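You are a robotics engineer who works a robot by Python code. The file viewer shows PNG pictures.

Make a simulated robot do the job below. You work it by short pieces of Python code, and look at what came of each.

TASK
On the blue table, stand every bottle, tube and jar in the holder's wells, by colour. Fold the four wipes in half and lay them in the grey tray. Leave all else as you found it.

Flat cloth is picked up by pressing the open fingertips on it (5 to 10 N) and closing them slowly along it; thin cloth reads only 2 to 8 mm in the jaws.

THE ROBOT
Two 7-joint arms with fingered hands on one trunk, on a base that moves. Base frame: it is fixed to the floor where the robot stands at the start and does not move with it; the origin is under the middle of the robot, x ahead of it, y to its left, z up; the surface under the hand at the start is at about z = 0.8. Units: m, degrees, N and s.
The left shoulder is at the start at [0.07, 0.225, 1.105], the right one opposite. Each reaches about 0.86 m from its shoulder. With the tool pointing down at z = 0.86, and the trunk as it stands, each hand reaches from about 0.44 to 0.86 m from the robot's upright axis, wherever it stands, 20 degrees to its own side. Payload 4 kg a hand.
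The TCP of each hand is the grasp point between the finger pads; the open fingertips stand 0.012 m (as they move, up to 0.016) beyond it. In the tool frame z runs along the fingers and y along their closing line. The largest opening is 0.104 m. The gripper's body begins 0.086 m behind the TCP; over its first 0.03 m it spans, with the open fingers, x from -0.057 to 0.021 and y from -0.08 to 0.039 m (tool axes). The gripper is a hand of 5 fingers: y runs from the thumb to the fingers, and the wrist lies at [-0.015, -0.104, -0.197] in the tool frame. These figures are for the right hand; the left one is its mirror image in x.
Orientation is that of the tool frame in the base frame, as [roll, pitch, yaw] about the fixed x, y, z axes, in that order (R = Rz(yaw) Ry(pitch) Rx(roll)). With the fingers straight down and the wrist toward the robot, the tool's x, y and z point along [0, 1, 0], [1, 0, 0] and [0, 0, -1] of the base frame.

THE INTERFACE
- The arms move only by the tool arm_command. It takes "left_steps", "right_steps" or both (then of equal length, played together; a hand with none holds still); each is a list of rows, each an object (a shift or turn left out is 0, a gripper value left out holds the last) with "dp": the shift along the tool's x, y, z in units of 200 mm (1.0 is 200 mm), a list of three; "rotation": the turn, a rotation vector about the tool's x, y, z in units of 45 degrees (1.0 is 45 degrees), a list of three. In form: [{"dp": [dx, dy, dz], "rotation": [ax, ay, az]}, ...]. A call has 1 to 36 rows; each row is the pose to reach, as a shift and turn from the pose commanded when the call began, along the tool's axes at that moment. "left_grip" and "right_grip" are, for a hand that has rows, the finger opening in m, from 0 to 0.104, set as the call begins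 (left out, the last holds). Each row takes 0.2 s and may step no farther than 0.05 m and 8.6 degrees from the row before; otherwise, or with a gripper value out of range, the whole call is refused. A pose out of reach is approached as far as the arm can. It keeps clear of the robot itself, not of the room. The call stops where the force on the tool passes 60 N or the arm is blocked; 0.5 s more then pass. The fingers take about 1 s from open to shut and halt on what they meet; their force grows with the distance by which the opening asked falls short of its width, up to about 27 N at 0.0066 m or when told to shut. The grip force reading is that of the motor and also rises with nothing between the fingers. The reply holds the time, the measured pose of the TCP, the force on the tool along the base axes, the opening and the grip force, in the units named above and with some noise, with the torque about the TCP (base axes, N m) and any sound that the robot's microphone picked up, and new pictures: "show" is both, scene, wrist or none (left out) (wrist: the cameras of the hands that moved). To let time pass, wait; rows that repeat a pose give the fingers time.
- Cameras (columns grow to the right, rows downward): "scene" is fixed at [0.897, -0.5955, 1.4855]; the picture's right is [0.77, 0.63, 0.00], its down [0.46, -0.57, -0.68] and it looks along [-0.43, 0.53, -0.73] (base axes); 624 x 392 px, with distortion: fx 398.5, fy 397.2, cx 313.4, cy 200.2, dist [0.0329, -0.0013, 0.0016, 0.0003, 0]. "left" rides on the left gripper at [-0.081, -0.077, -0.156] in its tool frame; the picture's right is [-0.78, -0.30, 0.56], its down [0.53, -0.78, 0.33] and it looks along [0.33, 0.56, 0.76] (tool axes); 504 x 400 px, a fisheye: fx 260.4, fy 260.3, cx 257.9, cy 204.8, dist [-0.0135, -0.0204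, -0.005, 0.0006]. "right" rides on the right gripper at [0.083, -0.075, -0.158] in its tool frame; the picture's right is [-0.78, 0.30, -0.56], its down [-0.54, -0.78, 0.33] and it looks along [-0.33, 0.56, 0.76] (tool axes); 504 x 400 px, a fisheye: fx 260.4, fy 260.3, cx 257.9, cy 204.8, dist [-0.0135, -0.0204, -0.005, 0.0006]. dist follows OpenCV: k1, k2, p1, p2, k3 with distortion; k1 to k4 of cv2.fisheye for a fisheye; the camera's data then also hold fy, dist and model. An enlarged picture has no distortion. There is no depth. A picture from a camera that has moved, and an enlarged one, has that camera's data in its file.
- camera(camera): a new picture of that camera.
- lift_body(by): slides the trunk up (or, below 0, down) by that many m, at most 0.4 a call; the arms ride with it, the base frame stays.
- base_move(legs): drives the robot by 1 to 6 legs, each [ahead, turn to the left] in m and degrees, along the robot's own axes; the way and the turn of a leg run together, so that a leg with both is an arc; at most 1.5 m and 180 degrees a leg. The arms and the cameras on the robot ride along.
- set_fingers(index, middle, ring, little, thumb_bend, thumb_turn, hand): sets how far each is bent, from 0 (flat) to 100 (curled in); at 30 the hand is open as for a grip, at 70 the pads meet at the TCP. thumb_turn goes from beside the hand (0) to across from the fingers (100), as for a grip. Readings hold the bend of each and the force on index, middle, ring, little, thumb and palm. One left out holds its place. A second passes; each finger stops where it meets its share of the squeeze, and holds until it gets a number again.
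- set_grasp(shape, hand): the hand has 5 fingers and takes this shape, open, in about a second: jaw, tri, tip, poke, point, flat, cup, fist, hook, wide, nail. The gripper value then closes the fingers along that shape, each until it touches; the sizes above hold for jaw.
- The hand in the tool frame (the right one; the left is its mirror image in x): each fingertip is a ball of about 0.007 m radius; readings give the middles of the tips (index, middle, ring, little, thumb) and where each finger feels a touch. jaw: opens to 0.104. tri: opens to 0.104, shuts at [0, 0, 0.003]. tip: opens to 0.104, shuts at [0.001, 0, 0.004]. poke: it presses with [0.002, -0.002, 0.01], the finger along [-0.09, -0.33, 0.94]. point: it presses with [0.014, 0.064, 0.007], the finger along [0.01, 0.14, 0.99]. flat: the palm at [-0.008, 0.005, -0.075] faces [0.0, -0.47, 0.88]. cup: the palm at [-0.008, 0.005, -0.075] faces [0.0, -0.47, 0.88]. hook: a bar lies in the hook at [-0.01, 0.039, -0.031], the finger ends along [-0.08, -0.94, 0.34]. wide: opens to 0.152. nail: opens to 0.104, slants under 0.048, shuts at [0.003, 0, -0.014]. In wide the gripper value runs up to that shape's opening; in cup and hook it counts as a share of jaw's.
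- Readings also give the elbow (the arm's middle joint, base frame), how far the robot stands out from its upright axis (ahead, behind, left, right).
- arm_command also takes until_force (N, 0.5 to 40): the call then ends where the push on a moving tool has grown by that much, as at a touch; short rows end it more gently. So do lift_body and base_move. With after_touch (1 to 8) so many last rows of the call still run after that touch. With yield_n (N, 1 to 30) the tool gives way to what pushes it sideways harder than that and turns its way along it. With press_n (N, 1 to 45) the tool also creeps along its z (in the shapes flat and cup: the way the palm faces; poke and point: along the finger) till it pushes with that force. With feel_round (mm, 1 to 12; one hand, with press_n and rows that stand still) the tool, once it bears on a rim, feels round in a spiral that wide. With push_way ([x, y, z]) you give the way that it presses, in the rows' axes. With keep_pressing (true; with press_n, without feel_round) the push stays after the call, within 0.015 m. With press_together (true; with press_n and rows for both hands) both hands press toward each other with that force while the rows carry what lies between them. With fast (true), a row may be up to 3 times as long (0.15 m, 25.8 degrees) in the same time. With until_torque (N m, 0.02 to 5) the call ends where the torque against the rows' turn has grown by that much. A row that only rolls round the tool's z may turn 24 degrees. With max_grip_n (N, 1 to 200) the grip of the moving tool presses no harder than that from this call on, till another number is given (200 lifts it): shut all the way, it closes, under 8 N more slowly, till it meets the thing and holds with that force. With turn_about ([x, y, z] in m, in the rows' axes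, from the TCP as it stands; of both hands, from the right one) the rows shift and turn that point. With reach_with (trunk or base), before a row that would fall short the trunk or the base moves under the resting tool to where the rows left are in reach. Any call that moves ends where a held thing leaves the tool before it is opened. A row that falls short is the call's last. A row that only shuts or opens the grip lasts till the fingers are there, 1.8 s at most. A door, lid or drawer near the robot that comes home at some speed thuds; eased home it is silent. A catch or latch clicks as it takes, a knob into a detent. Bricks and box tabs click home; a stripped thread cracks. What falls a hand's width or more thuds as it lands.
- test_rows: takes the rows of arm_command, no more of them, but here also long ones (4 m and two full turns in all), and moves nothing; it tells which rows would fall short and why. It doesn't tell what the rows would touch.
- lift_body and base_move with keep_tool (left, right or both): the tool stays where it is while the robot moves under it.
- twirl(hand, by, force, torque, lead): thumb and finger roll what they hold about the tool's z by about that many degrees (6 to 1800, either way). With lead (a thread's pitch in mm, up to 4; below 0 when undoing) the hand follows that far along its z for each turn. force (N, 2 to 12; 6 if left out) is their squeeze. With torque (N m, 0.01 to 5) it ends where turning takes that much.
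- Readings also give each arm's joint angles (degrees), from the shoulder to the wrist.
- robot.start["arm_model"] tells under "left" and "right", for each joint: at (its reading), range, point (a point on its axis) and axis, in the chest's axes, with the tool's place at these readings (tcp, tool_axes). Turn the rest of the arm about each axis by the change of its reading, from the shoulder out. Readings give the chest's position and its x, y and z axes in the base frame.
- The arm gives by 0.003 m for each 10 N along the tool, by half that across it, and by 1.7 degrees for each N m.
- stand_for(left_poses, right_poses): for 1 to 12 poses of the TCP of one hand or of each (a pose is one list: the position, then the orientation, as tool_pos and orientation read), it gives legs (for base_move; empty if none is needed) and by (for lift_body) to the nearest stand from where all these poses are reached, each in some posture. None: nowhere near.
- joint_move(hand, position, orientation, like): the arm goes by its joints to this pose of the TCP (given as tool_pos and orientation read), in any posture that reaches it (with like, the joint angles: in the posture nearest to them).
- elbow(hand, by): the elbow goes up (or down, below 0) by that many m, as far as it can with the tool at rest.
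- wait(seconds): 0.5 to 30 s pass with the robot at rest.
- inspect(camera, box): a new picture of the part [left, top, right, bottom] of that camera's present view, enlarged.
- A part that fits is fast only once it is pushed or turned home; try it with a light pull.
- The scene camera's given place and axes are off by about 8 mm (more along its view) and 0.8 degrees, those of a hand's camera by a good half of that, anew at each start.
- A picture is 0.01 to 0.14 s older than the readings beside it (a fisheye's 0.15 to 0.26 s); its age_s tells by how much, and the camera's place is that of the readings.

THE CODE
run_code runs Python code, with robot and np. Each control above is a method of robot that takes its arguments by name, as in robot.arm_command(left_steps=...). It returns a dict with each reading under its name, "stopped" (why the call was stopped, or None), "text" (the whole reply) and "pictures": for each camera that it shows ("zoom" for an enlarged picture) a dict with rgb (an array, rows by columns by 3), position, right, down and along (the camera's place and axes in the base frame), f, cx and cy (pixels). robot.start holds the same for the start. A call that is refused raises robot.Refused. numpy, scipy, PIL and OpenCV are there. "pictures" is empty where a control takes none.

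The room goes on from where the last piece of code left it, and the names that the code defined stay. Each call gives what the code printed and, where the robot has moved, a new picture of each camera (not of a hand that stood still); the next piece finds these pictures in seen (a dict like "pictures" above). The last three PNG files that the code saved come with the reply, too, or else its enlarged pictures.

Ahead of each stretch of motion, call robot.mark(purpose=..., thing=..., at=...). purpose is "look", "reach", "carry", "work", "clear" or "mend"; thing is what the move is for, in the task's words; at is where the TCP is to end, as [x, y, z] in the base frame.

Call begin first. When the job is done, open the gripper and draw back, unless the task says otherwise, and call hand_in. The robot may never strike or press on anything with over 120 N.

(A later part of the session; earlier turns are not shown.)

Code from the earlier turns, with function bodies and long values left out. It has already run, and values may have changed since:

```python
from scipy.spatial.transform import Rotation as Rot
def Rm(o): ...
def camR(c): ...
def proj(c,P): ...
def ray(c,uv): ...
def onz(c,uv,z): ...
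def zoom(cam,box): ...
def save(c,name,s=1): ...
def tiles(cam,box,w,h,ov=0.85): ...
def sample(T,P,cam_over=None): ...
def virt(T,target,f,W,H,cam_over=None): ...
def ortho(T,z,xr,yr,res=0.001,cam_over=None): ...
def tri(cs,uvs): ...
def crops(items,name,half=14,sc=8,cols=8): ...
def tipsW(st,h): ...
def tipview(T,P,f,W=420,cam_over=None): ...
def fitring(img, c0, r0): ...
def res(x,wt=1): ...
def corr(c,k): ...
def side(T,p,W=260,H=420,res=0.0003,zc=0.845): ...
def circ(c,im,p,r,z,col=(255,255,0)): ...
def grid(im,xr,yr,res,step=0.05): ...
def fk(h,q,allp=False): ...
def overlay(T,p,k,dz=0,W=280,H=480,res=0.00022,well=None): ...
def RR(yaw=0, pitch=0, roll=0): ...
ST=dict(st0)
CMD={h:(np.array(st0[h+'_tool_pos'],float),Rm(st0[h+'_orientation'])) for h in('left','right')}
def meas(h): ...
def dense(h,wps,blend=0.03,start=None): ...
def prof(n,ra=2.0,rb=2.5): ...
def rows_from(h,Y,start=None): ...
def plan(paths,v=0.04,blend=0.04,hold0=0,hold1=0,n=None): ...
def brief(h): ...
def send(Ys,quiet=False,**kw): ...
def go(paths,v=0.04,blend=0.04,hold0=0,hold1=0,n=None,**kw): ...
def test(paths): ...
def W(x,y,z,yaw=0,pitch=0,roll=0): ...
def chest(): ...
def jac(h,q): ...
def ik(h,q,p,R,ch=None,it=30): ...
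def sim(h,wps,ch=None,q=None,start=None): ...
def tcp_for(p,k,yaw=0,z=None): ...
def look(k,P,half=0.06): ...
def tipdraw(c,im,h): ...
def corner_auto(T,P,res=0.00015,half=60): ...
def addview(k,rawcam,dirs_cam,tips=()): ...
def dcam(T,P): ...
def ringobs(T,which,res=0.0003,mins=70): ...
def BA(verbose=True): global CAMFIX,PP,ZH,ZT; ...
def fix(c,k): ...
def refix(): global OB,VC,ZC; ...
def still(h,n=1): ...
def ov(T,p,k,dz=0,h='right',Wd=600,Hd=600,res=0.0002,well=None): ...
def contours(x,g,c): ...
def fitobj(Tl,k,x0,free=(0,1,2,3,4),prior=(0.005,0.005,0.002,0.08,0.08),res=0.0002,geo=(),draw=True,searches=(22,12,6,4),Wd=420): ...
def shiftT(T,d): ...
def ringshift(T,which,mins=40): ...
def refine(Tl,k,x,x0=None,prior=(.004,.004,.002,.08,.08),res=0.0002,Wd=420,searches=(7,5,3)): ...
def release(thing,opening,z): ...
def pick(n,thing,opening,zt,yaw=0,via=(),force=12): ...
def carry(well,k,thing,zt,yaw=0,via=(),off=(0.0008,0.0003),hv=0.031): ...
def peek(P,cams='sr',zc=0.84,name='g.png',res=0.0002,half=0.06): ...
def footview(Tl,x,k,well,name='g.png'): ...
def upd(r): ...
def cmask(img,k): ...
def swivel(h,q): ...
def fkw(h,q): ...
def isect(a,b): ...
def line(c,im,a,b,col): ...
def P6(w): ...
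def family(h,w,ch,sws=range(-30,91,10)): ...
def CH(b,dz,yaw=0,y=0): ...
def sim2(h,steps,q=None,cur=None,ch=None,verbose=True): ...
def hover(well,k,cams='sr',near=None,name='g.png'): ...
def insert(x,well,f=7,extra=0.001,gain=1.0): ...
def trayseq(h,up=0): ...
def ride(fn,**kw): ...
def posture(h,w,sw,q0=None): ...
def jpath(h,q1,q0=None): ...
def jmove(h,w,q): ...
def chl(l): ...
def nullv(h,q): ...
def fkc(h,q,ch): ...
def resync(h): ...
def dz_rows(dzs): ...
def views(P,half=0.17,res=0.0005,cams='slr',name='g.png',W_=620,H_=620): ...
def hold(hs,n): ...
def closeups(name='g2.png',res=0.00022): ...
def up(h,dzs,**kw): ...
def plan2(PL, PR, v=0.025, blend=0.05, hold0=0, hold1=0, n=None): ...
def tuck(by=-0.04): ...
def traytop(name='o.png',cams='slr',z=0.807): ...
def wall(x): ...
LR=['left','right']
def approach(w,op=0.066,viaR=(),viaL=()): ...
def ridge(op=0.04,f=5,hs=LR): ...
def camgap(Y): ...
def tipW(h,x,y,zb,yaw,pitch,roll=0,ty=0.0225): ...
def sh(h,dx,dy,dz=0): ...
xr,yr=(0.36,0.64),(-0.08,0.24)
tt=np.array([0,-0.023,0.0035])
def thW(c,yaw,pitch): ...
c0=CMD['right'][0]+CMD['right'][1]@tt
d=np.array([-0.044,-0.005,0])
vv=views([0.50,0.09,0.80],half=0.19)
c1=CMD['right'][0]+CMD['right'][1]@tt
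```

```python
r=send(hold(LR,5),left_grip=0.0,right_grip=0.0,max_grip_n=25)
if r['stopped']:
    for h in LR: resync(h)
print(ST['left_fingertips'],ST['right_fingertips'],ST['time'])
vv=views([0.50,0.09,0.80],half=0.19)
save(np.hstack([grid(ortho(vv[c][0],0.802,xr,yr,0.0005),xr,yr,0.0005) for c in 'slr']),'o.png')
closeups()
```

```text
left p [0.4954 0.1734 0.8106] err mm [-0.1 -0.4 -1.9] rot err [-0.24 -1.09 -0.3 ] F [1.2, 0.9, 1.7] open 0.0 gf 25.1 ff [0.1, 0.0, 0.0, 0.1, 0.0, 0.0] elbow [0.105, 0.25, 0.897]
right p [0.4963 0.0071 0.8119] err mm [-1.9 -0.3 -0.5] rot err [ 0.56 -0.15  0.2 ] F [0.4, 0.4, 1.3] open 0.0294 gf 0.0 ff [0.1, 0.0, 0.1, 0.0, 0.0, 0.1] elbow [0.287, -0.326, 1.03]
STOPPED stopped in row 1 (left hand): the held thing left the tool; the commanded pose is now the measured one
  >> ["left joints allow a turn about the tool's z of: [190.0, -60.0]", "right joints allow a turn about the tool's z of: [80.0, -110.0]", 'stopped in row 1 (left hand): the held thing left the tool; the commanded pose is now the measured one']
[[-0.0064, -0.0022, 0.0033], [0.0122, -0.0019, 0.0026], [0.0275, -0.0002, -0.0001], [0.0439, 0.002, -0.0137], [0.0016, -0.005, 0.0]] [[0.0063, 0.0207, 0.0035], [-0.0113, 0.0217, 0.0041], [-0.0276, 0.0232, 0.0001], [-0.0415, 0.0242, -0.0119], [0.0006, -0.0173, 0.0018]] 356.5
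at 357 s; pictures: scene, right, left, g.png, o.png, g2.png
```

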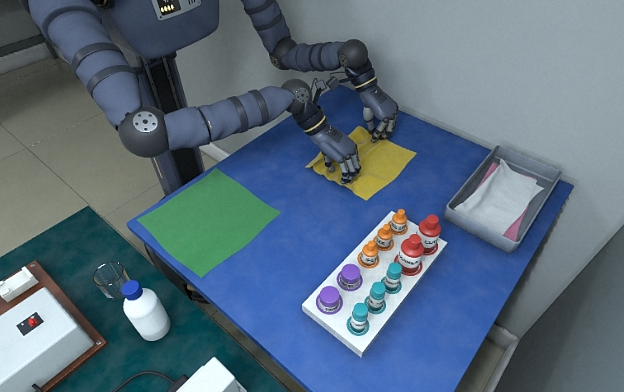

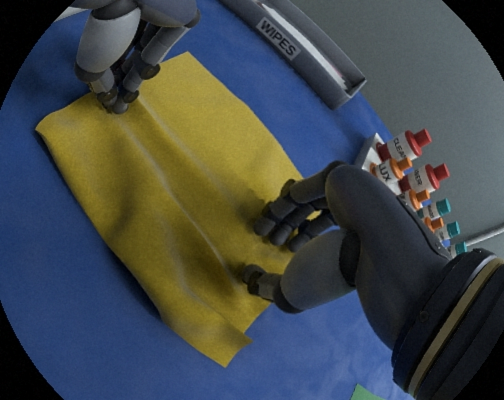

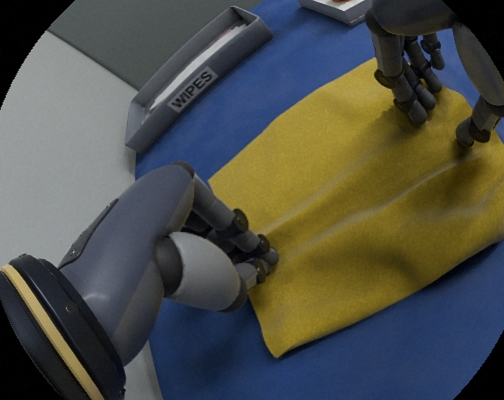

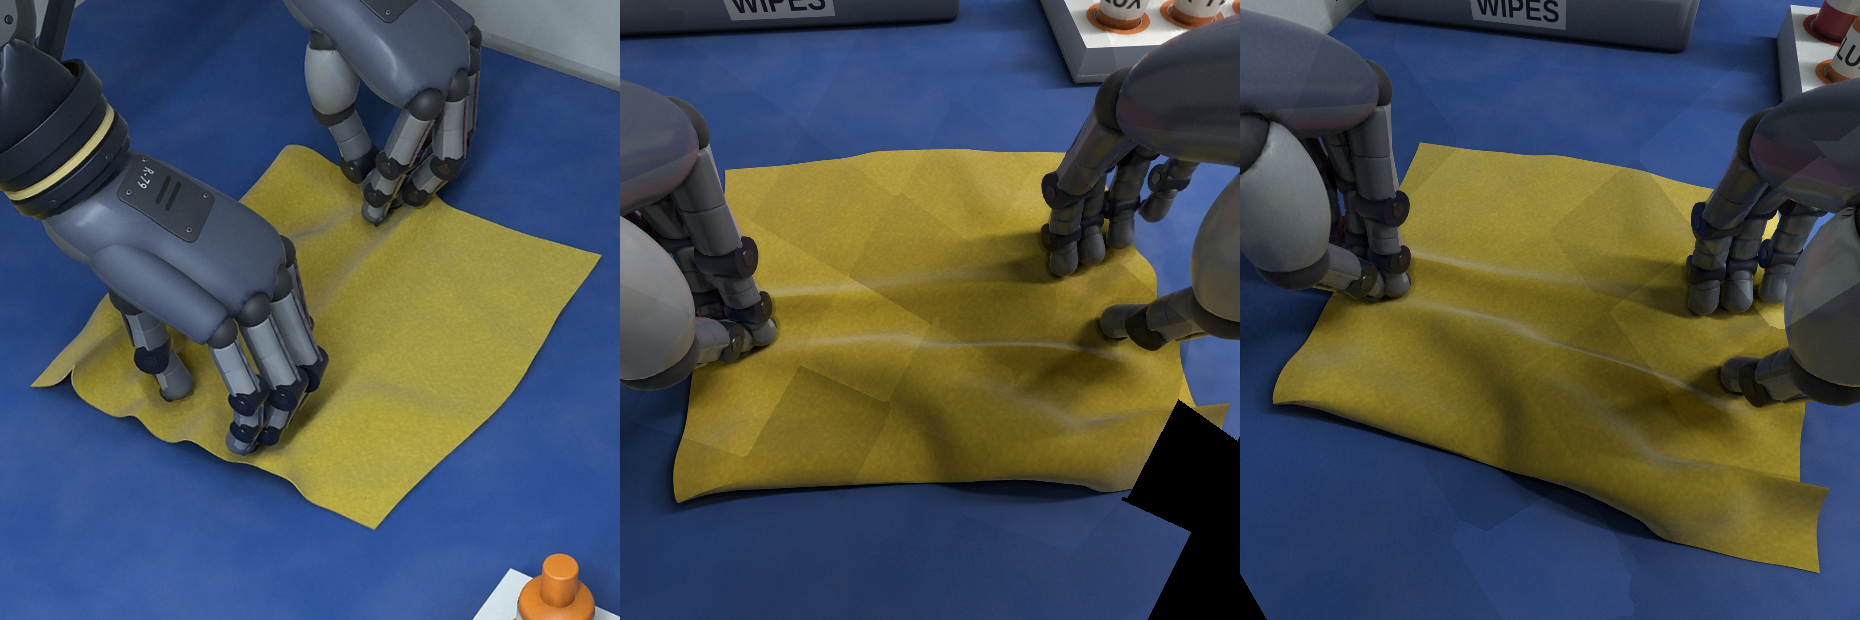

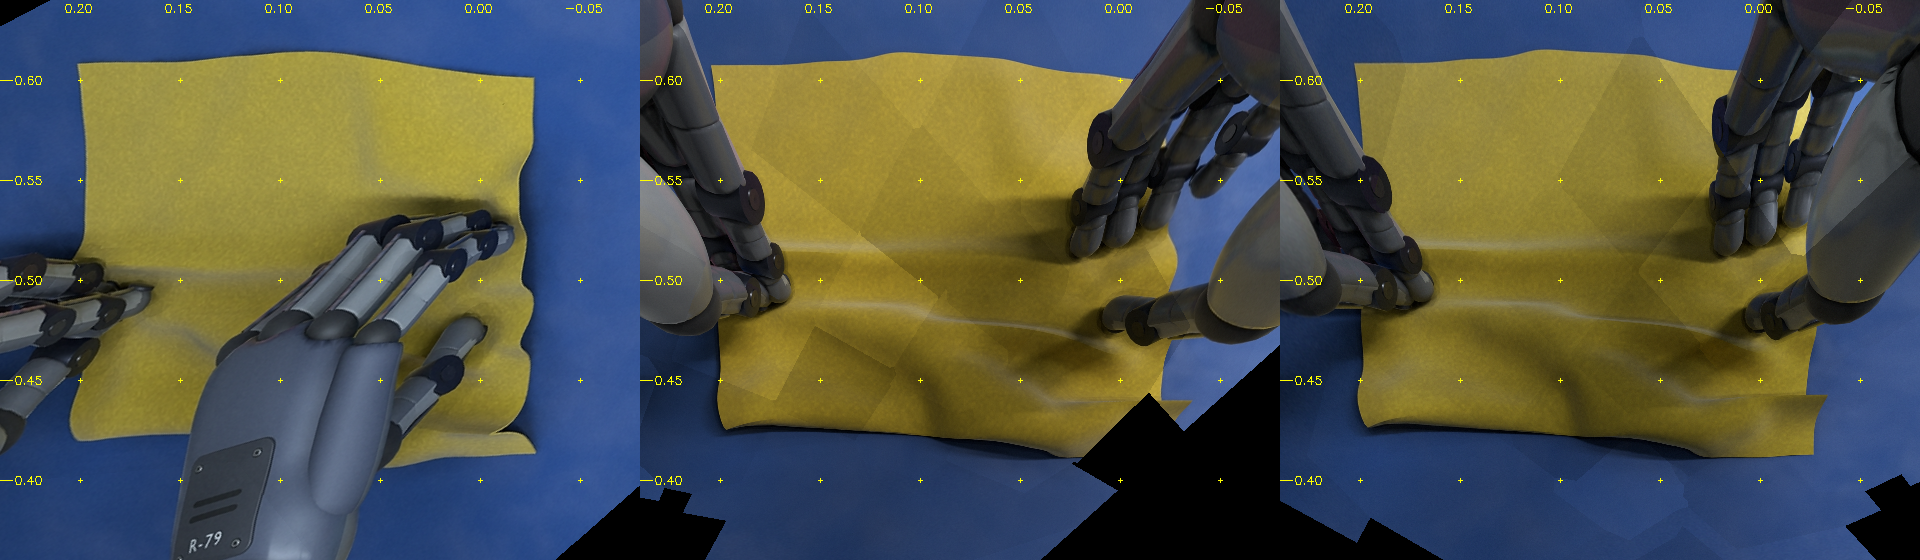

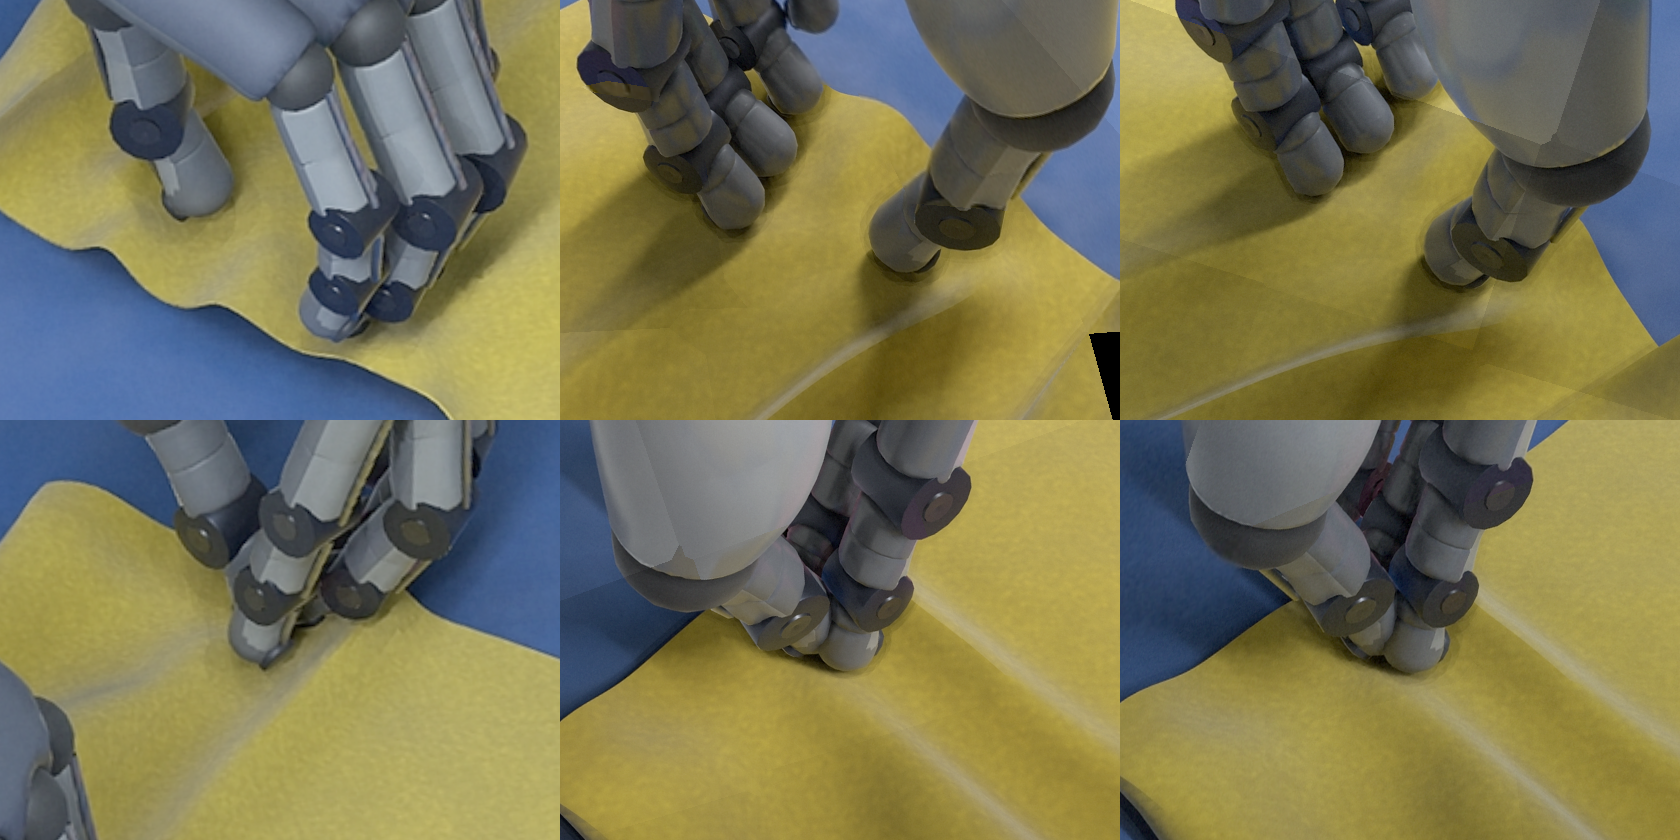

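```python
robot.mark(purpose='mend',thing='yellow wipe',at=[0.495,0.174,0.812])
for h in LR: resync(h)
p=CMD['left'][0].copy()
r=send({'left':np.array([np.r_[p+[0,0,0.008],0,0,0]])})
if r['stopped']: resync('left')
p=CMD['left'][0].copy(); p[:2]=[0.494,0.174]
r=send({'left':np.array([np.r_[p[:2],z,0,0,0] for z in (p[2]+0.002,p[2],0.8125)])},left_grip=0.035)
r=send(hold(LR,3),press_n=10)
for h in LR:
    resync(h); p,R=meas(h); print((np.array(ST[h+'_fingertips'])@R.T+p).round(4)[[0,1,4]],ST[h+'_opening'],ST[h+'_bend'])
robot.mark(purpose='work',thing='yellow wipe',at=[0.495,0.09,0.812])
r=upd(robot.set_fingers(index=67,middle=67,ring=67,little=67,thumb_bend=67,hand='left')); brief('left'); print(r['stopped'],ST['left_bend'],ST['left_fingertips'])
vv=views([0.50,0.09,0.80],half=0.19)
save(np.hstack([grid(ortho(vv[c][0],0.802,xr,yr,0.0005),xr,yr,0.0005) for c in 'slr']),'o.png')
closeups()
```

```text
left p [0.495  0.1739 0.8185] err mm [-0.4  0.5 -0.1] rot err [-0.14 -1.2  -0.3 ] F [0.3, 1.5, -1.4] open 0.0 gf 25.0 ff [0.0, 0.0, 0.0, 0.0, 0.0, 0.0] elbow [0.108, 0.251, 0.898]
  >> ["left joints allow a turn about the tool's z of: [190.0, -70.0]"]
left p [0.4936 0.1746 0.8124] err mm [-0.4  0.6 -0.1] rot err [-0.24 -1.09 -0.4 ] F [0.6, 1.3, -0.1] open 0.0333 gf 0.1 ff [0.1, 0.0, 0.0, 0.1, 0.0, 0.0] elbow [0.104, 0.251, 0.897]
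  >> ["left joints allow a turn about the tool's z of: [190.0, -60.0]"]
left p [0.493  0.1744 0.8119] err mm [-1.   0.4 -0.6] rot err [-0.14 -1.   -0.3 ] F [-2.2, 1.7, 10.5] open 0.0366 gf 9.1 ff [0.0, 0.0, 0.0, 0.0, 1.1, 0.0] elbow [0.105, 0.251, 0.897]
right p [0.497  0.007  0.8116] err mm [ 0.7 -0.1 -0.3] rot err [ 0.58 -0.56  0.2 ] F [3.2, -0.1, 7.8] open 0.0333 gf 0.0 ff [0.0, 0.0, 0.0, 0.1, 0.5, 0.1] elbow [0.287, -0.326, 1.029]
  >> ["left joints allow a turn about the tool's z of: [190.0, -60.0]", "right joints allow a turn about the tool's z of: [80.0, -110.0]"]
[[0.5177 0.1673 0.8098]
 [0.5182 0.185  0.8078]
 [0.4676 0.1749 0.8091]] 0.0366 [57.0, 57.0, 58.0, 59.0, 56.0, 100.0]
[[0.5164 0.0185 0.8074]
 [0.5217 0.0021 0.8075]
 [0.4747 0.0009 0.8096]] 0.0333 [58.0, 58.0, 58.0, 59.0, 56.0, 100.0]
left p [0.4913 0.1739 0.8137] err mm [-1.7 -0.5  1.8] rot err [-0.23 -0.79 -0.3 ] F [-5.9, 1.4, 13.2] open 0.0182 gf 1.0 ff [0.0, 0.1, 0.0, 0.0, 1.8, 0.0] elbow [0.106, 0.251, 0.897]
None [66.0, 67.0, 66.0, 67.0, 69.0, 100.0] [[-0.0055, 0.0111, 0.0047], [0.0116, 0.0112, 0.0035], [0.028, 0.0128, 0.0002], [0.0435, 0.0133, -0.0119], [0.0011, -0.0209, 0.0051]]
at 361 s; pictures: scene, left, g.png, o.png, g2.png
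```

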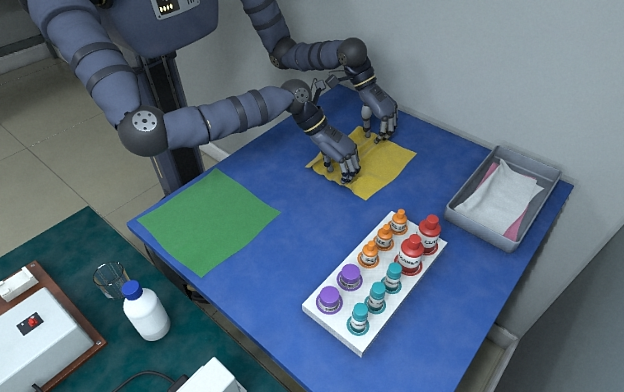

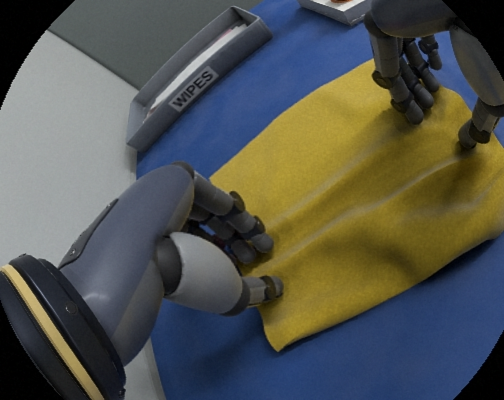

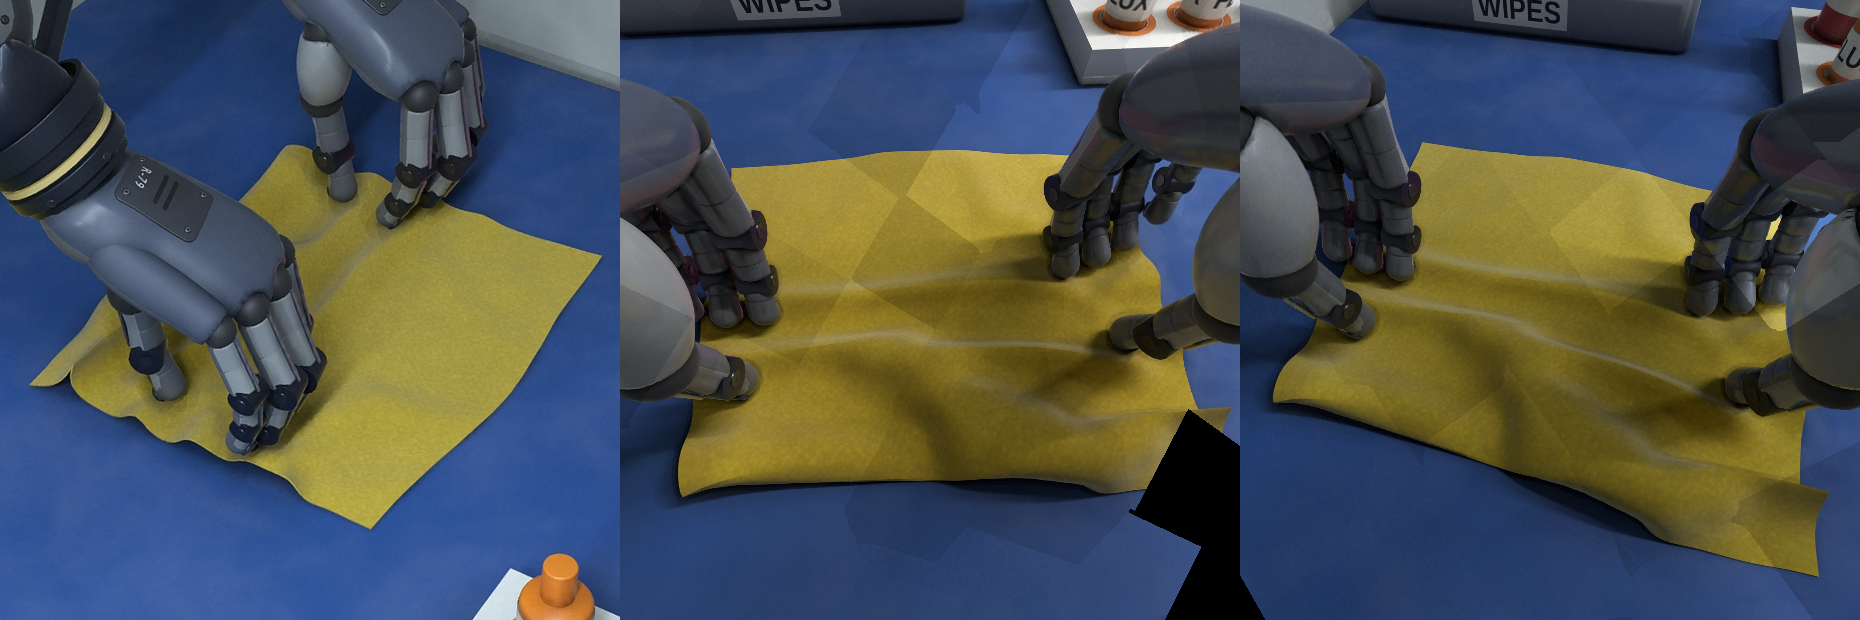

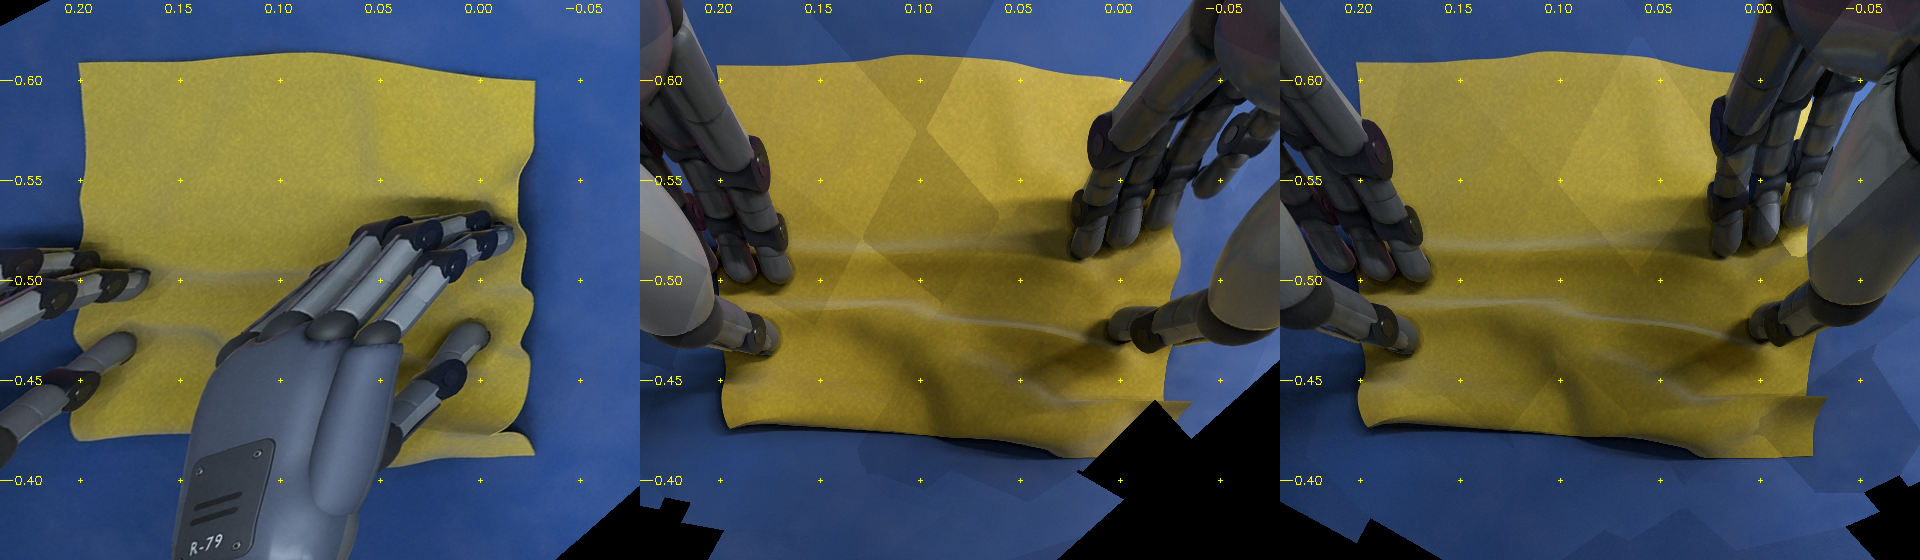

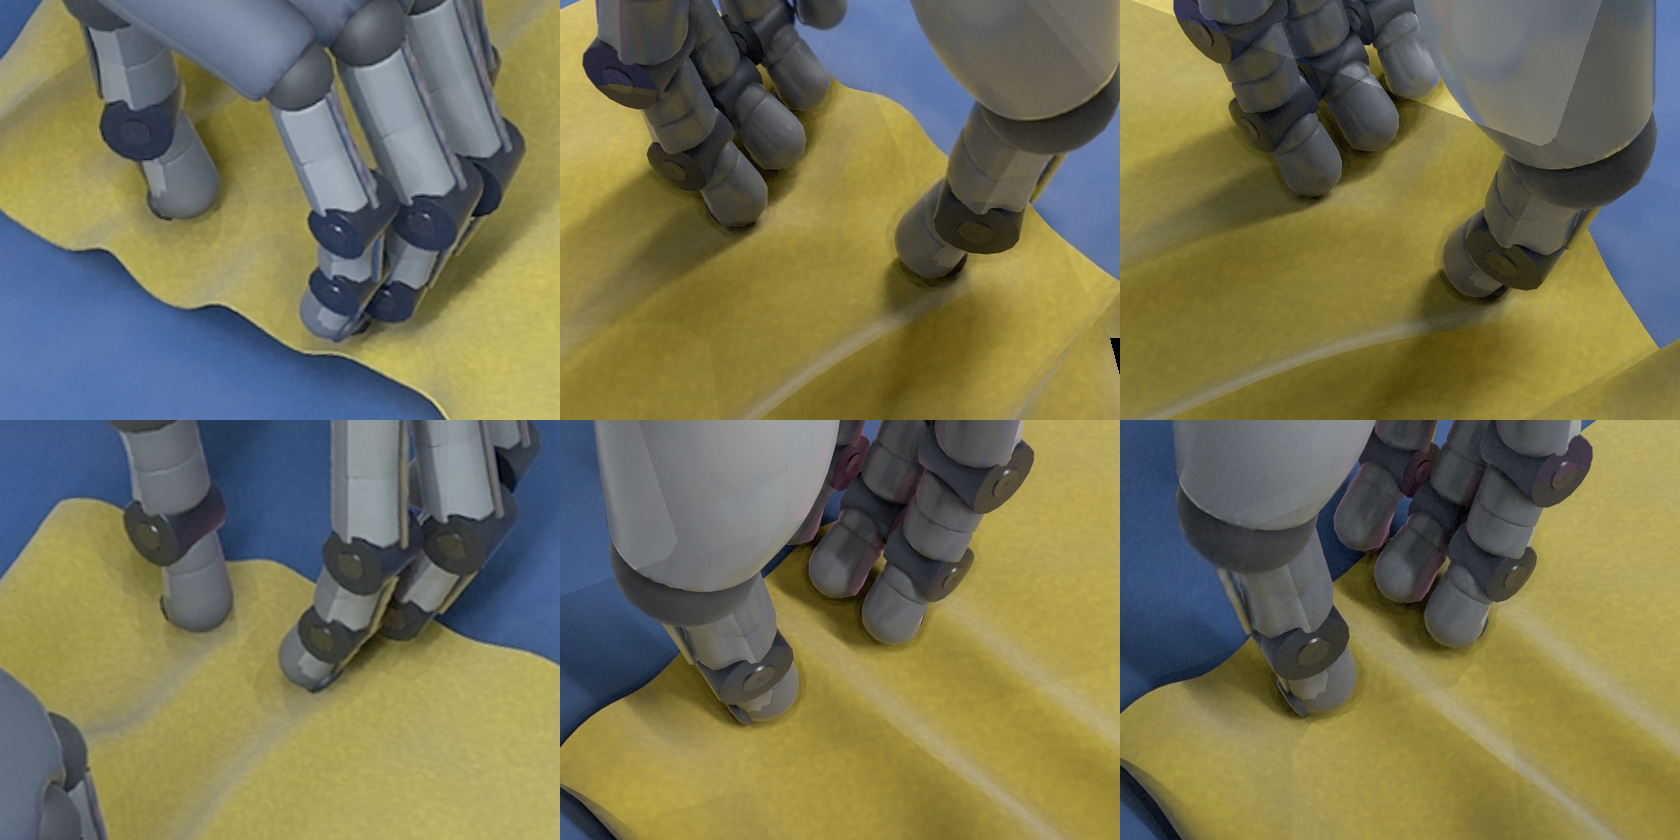

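```python
robot.mark(purpose='mend',thing='yellow wipe',at=[0.481,0.09,0.812])
for h in LR: resync(h)
def tips(h):
    p,R=meas(h); return (np.array(ST[h+'_fingertips'])@R.T+p).round(4)[[0,1,4]].tolist()
def safe(PL,PR,**kw):
    n=kw.pop('n',3)
    r=send(plan2(PL,PR,n=n),**kw)
    for h in LR: resync(h)
    if r['stopped']:
        r=send(plan2(PL[-1:],PR[-1:],n=2))
        for h in LR: resync(h)
    return r
safe([W(.489,.174,.824,-2,-1.5),W(.482,.174,.826,-2,-2)],[W(.495,.007,.826,16,-1),W(.483,.004,.829,16,-1.5)],n=4)
for h in LR:
    r=upd(robot.set_fingers(index=47,middle=47,ring=47,little=47,thumb_bend=70,hand=h)); print(h,r['stopped'],ST[h+'_bend'],ST[h+'_fingertips'])
safe([W(.481,.174,.8128,-2,-2)],[W(.481,.004,.8128,16,-1.5)],n=3)
r=send(hold(LR,2),press_n=6)
for h in LR: resync(h); print(tips(h))
closeups()
```

```text
left p [0.4895 0.1747 0.8131] err mm [  7.5   0.7 -12.9] rot err [-0.27 -1.69 -0.4 ] F [0.8, 0.7, -2.0] open 0.0076 gf 0.1 ff [0.0, 0.0, 0.0, 0.0, 0.1, 0.0] elbow [0.103, 0.252, 0.897]
right p [0.4909 0.0063 0.8128] err mm [  7.9   2.3 -16.2] rot err [ 0.63 -0.75  0.2 ] F [0.7, 0.2, -0.6] open 0.0314 gf 0.0 ff [0.0, 0.0, 0.0, 0.0, 0.0, 0.0] elbow [0.286, -0.328, 1.028]
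STOPPED stopped in row 4 (left hand): the held thing left the tool; the commanded pose is now the measured one
  >> ["left joints allow a turn about the tool's z of: [200.0, -70.0]", "right joints allow a turn about the tool's z of: [80.0, -120.0]", 'stopped in row 4 (left hand): the held thing left the tool; the commanded pose is now the measured one']
left p [0.4864 0.1742 0.8199] err mm [ 4.4  0.2 -6.1] rot err [-0.26 -1.69 -0.3 ] F [-0.1, 2.1, -1.5] open 0.0076 gf 0.0 ff [0.0, 0.0, 0.0, 0.0, 0.1, 0.0] elbow [0.103, 0.253, 0.897]
right p [0.4871 0.0047 0.8219] err mm [ 4.1  0.7 -7.1] rot err [ 0.63 -0.75  0.2 ] F [1.4, -0.1, -1.2] open 0.0314 gf 0.1 ff [0.0, 0.0, 0.1, 0.1, 0.0, 0.0] elbow [0.286, -0.332, 1.03]
STOPPED stopped in row 2 (left hand): the held thing left the tool; the commanded pose is now the measured one
  >> ["left joints allow a turn about the tool's z of: [200.0, -70.0]", "right joints allow a turn about the tool's z of: [80.0, -120.0]", 'stopped in row 2 (left hand): the held thing left the tool; the commanded pose is now the measured one']
left None [47.0, 47.0, 47.0, 48.0, 72.0, 100.0] [[-0.0059, 0.0365, 0.0044], [0.0115, 0.037, 0.0037], [0.0276, 0.0378, 0.0002], [0.042, 0.0389, -0.0116], [-0.0014, -0.0084, 0.0026]]
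right None [47.0, 47.0, 47.0, 47.0, 71.0, 100.0] [[0.0062, 0.0349, 0.0036], [-0.0115, 0.0373, 0.0034], [-0.0267, 0.0383, 0.0005], [-0.0429, 0.0397, -0.0126], [0.0009, -0.0086, 0.0028]]
left p [0.4806 0.1744 0.8131] err mm [-0.4  0.4  0.3] rot err [-0.16 -1.7  -0.3 ] F [0.9, 1.6, -0.5] open 0.03 gf 0.1 ff [0.0, 0.0, 0.0, 0.1, 0.0, 0.0] elbow [0.096, 0.253, 0.895]
right p [0.481  0.0039 0.8135] err mm [ 0.  -0.1  0.7] rot err [ 0.66 -0.85  0.1 ] F [1.1, 0.3, 0.5] open 0.0297 gf 0.0 ff [0.1, 0.0, 0.0, 0.0, 0.0, 0.1] elbow [0.283, -0.333, 1.025]
  >> ["left joints allow a turn about the tool's z of: [200.0, -60.0]", "right joints allow a turn about the tool's z of: [80.0, -120.0]"]
left p [0.481  0.1739 0.8119] err mm [ 0.4 -0.5 -1.2] rot err [-0.19 -2.29 -0.3 ] F [0.8, 2.8, 4.5] open 0.0281 gf 0.1 ff [0.0, 0.0, 0.1, 0.0, 0.0, 0.1] elbow [0.094, 0.253, 0.894]
right p [0.4808 0.0041 0.8122] err mm [-0.2  0.2 -1.3] rot err [ 0.72 -1.04  0.2 ] F [1.0, -0.1, 5.9] open 0.0297 gf 0.5 ff [0.0, 0.0, 0.1, 0.0, 0.3, 0.0] elbow [0.282, -0.332, 1.024]
  >> ["left joints allow a turn about the tool's z of: [200.0, -60.0]", "right joints allow a turn about the tool's z of: [80.0, -120.0]"]
[[0.5174, 0.1663, 0.8081], [0.5185, 0.1839, 0.8084], [0.4746, 0.1732, 0.8092]]
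[[0.5126, 0.0198, 0.8085], [0.5198, 0.0035, 0.8085], [0.4723, 0.0026, 0.8095]]
at 367 s; pictures: scene, right, left, g2.png
```

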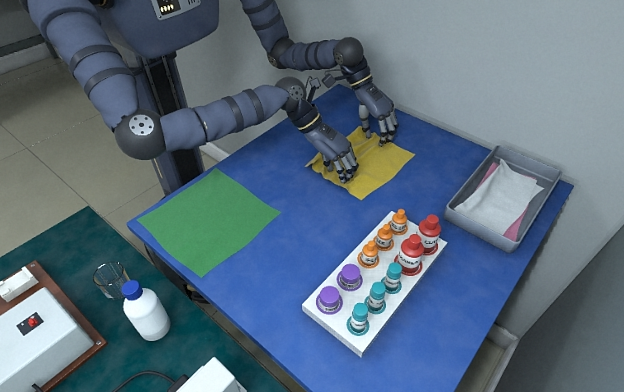

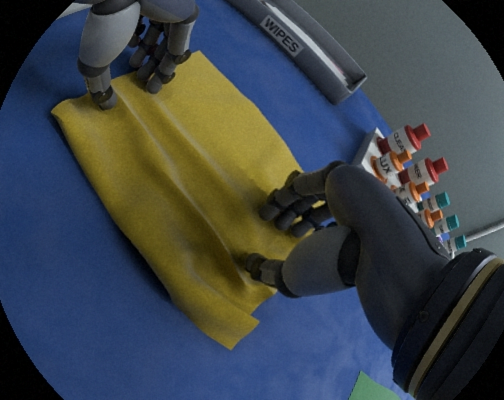

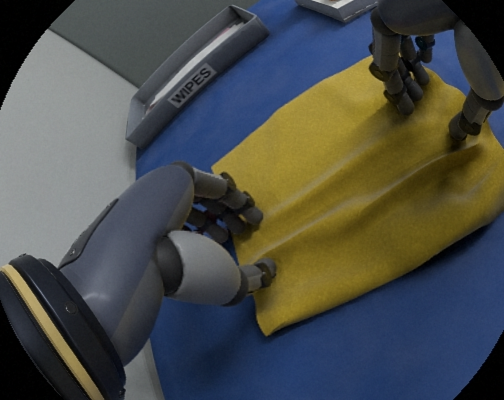

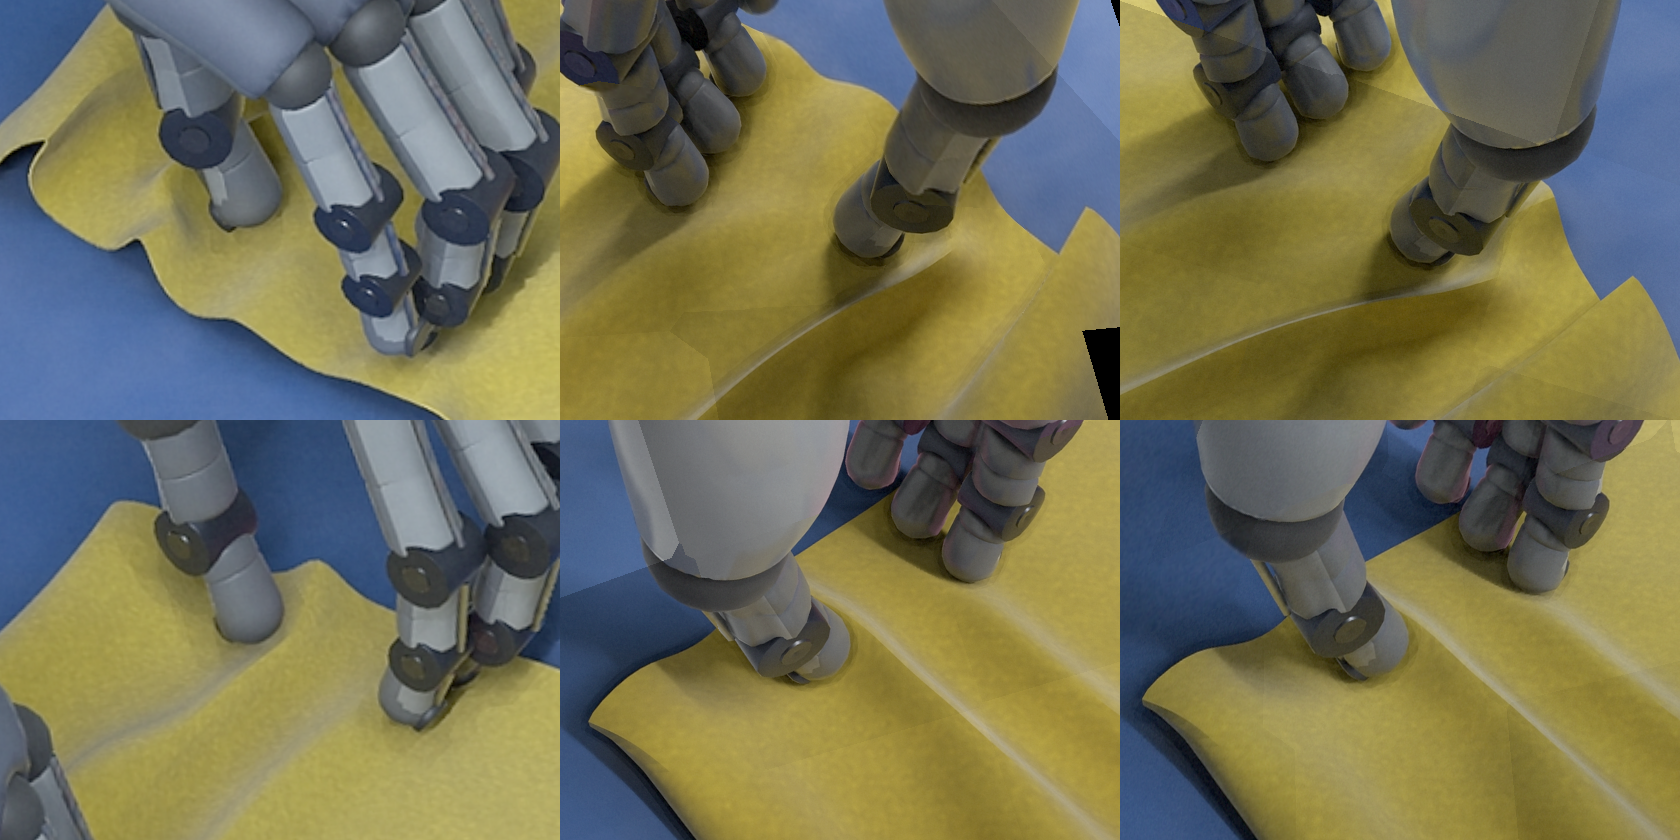

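```python
vv=views([0.50,0.09,0.80],half=0.19)
save(np.hstack([grid(ortho(vv[c][0],0.802,xr,yr,0.0005),xr,yr,0.0005) for c in 'slr']),'o.png')
```

```text
at 367 s; pictures: g.png, o.png
```

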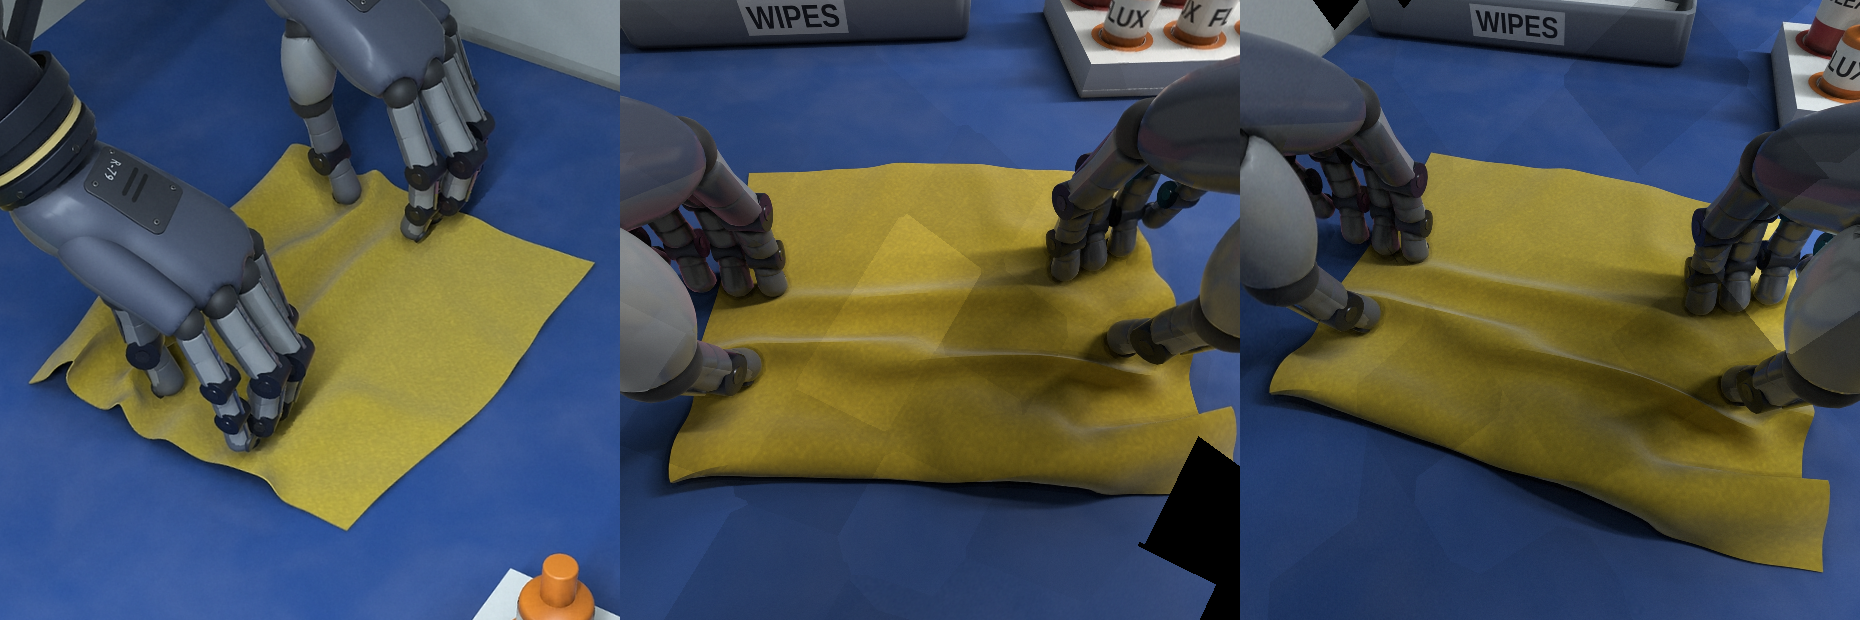

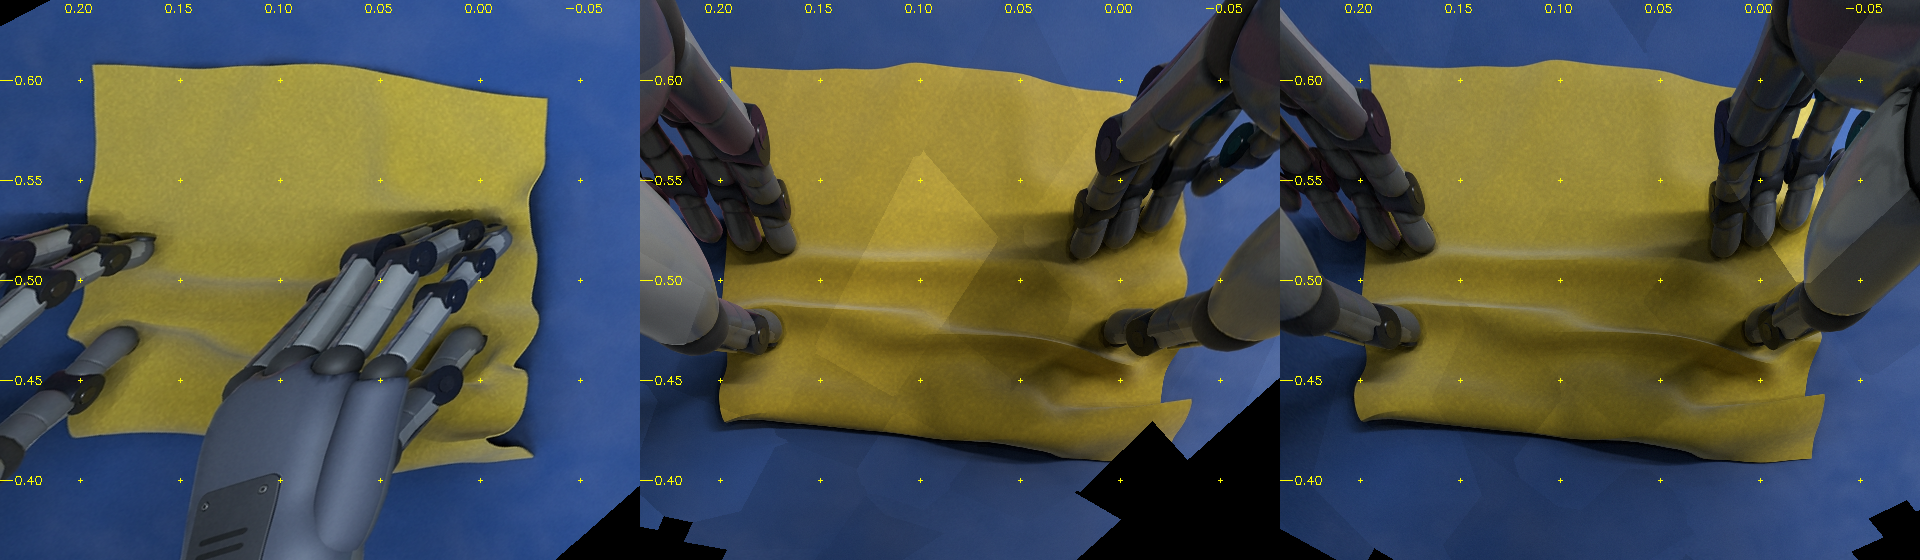

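```python
robot.mark(purpose='mend',thing='yellow wipe',at=[0.470,0.003,0.812])
p=CMD['right'][0].copy()
r=send({'right':np.array([np.r_[p+d,0,0,0] for d in ([0,0,0.007],[-0.002,0,0.014],[-0.009,-0.001,0.014],[-0.011,-0.001,0.007],[-0.011,-0.001,0.0])])})
resync('right')
if not r['stopped']:
    r=send(hold(['right'],2),press_n=6); resync('right'); print(tips('right'))
robot.mark(purpose='work',thing='yellow wipe',at=[0.481,0.174,0.812])
r=upd(robot.set_fingers(index=67,middle=67,ring=67,little=67,hand='left')); brief('left'); print(r['stopped'],ST['left_bend'],tips('left'))
vv=views([0.50,0.09,0.80],half=0.19)
save(np.hstack([grid(ortho(vv[c][0],0.802,xr,yr,0.0005),xr,yr,0.0005) for c in 'slr']),'o.png')
closeups()
```

```text
right p [0.4803 0.004  0.8125] err mm [10.5  0.9  0.3] rot err [ 0.66 -0.85  0.2 ] F [1.3, 0.6, -0.2] open 0.03 gf 0.2 ff [0.0, 0.0, 0.0, 0.2, 0.1, 0.0] elbow [0.282, -0.333, 1.024]
STOPPED stopped in row 2 (right hand): the held thing left the tool; the commanded pose is now the measured one
  >> ["right joints allow a turn about the tool's z of: [80.0, -120.0]", 'stopped in row 2 (right hand): the held thing left the tool; the commanded pose is now the measured one']
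left p [0.482  0.1741 0.8125] err mm [1.  0.2 0.6] rot err [-0.2  -2.59 -0.3 ] F [1.1, 1.0, 1.3] open 0.0046 gf 0.1 ff [0.1, 0.0, 0.0, 0.1, 0.1, 0.0] elbow [0.094, 0.253, 0.894]
None [68.0, 65.0, 67.0, 66.0, 69.0, 100.0] [[0.4927, 0.1675, 0.8084], [0.4964, 0.1842, 0.8075], [0.4739, 0.174, 0.8102]]
at 369 s; pictures: scene, left, g.png, o.png, g2.png
```

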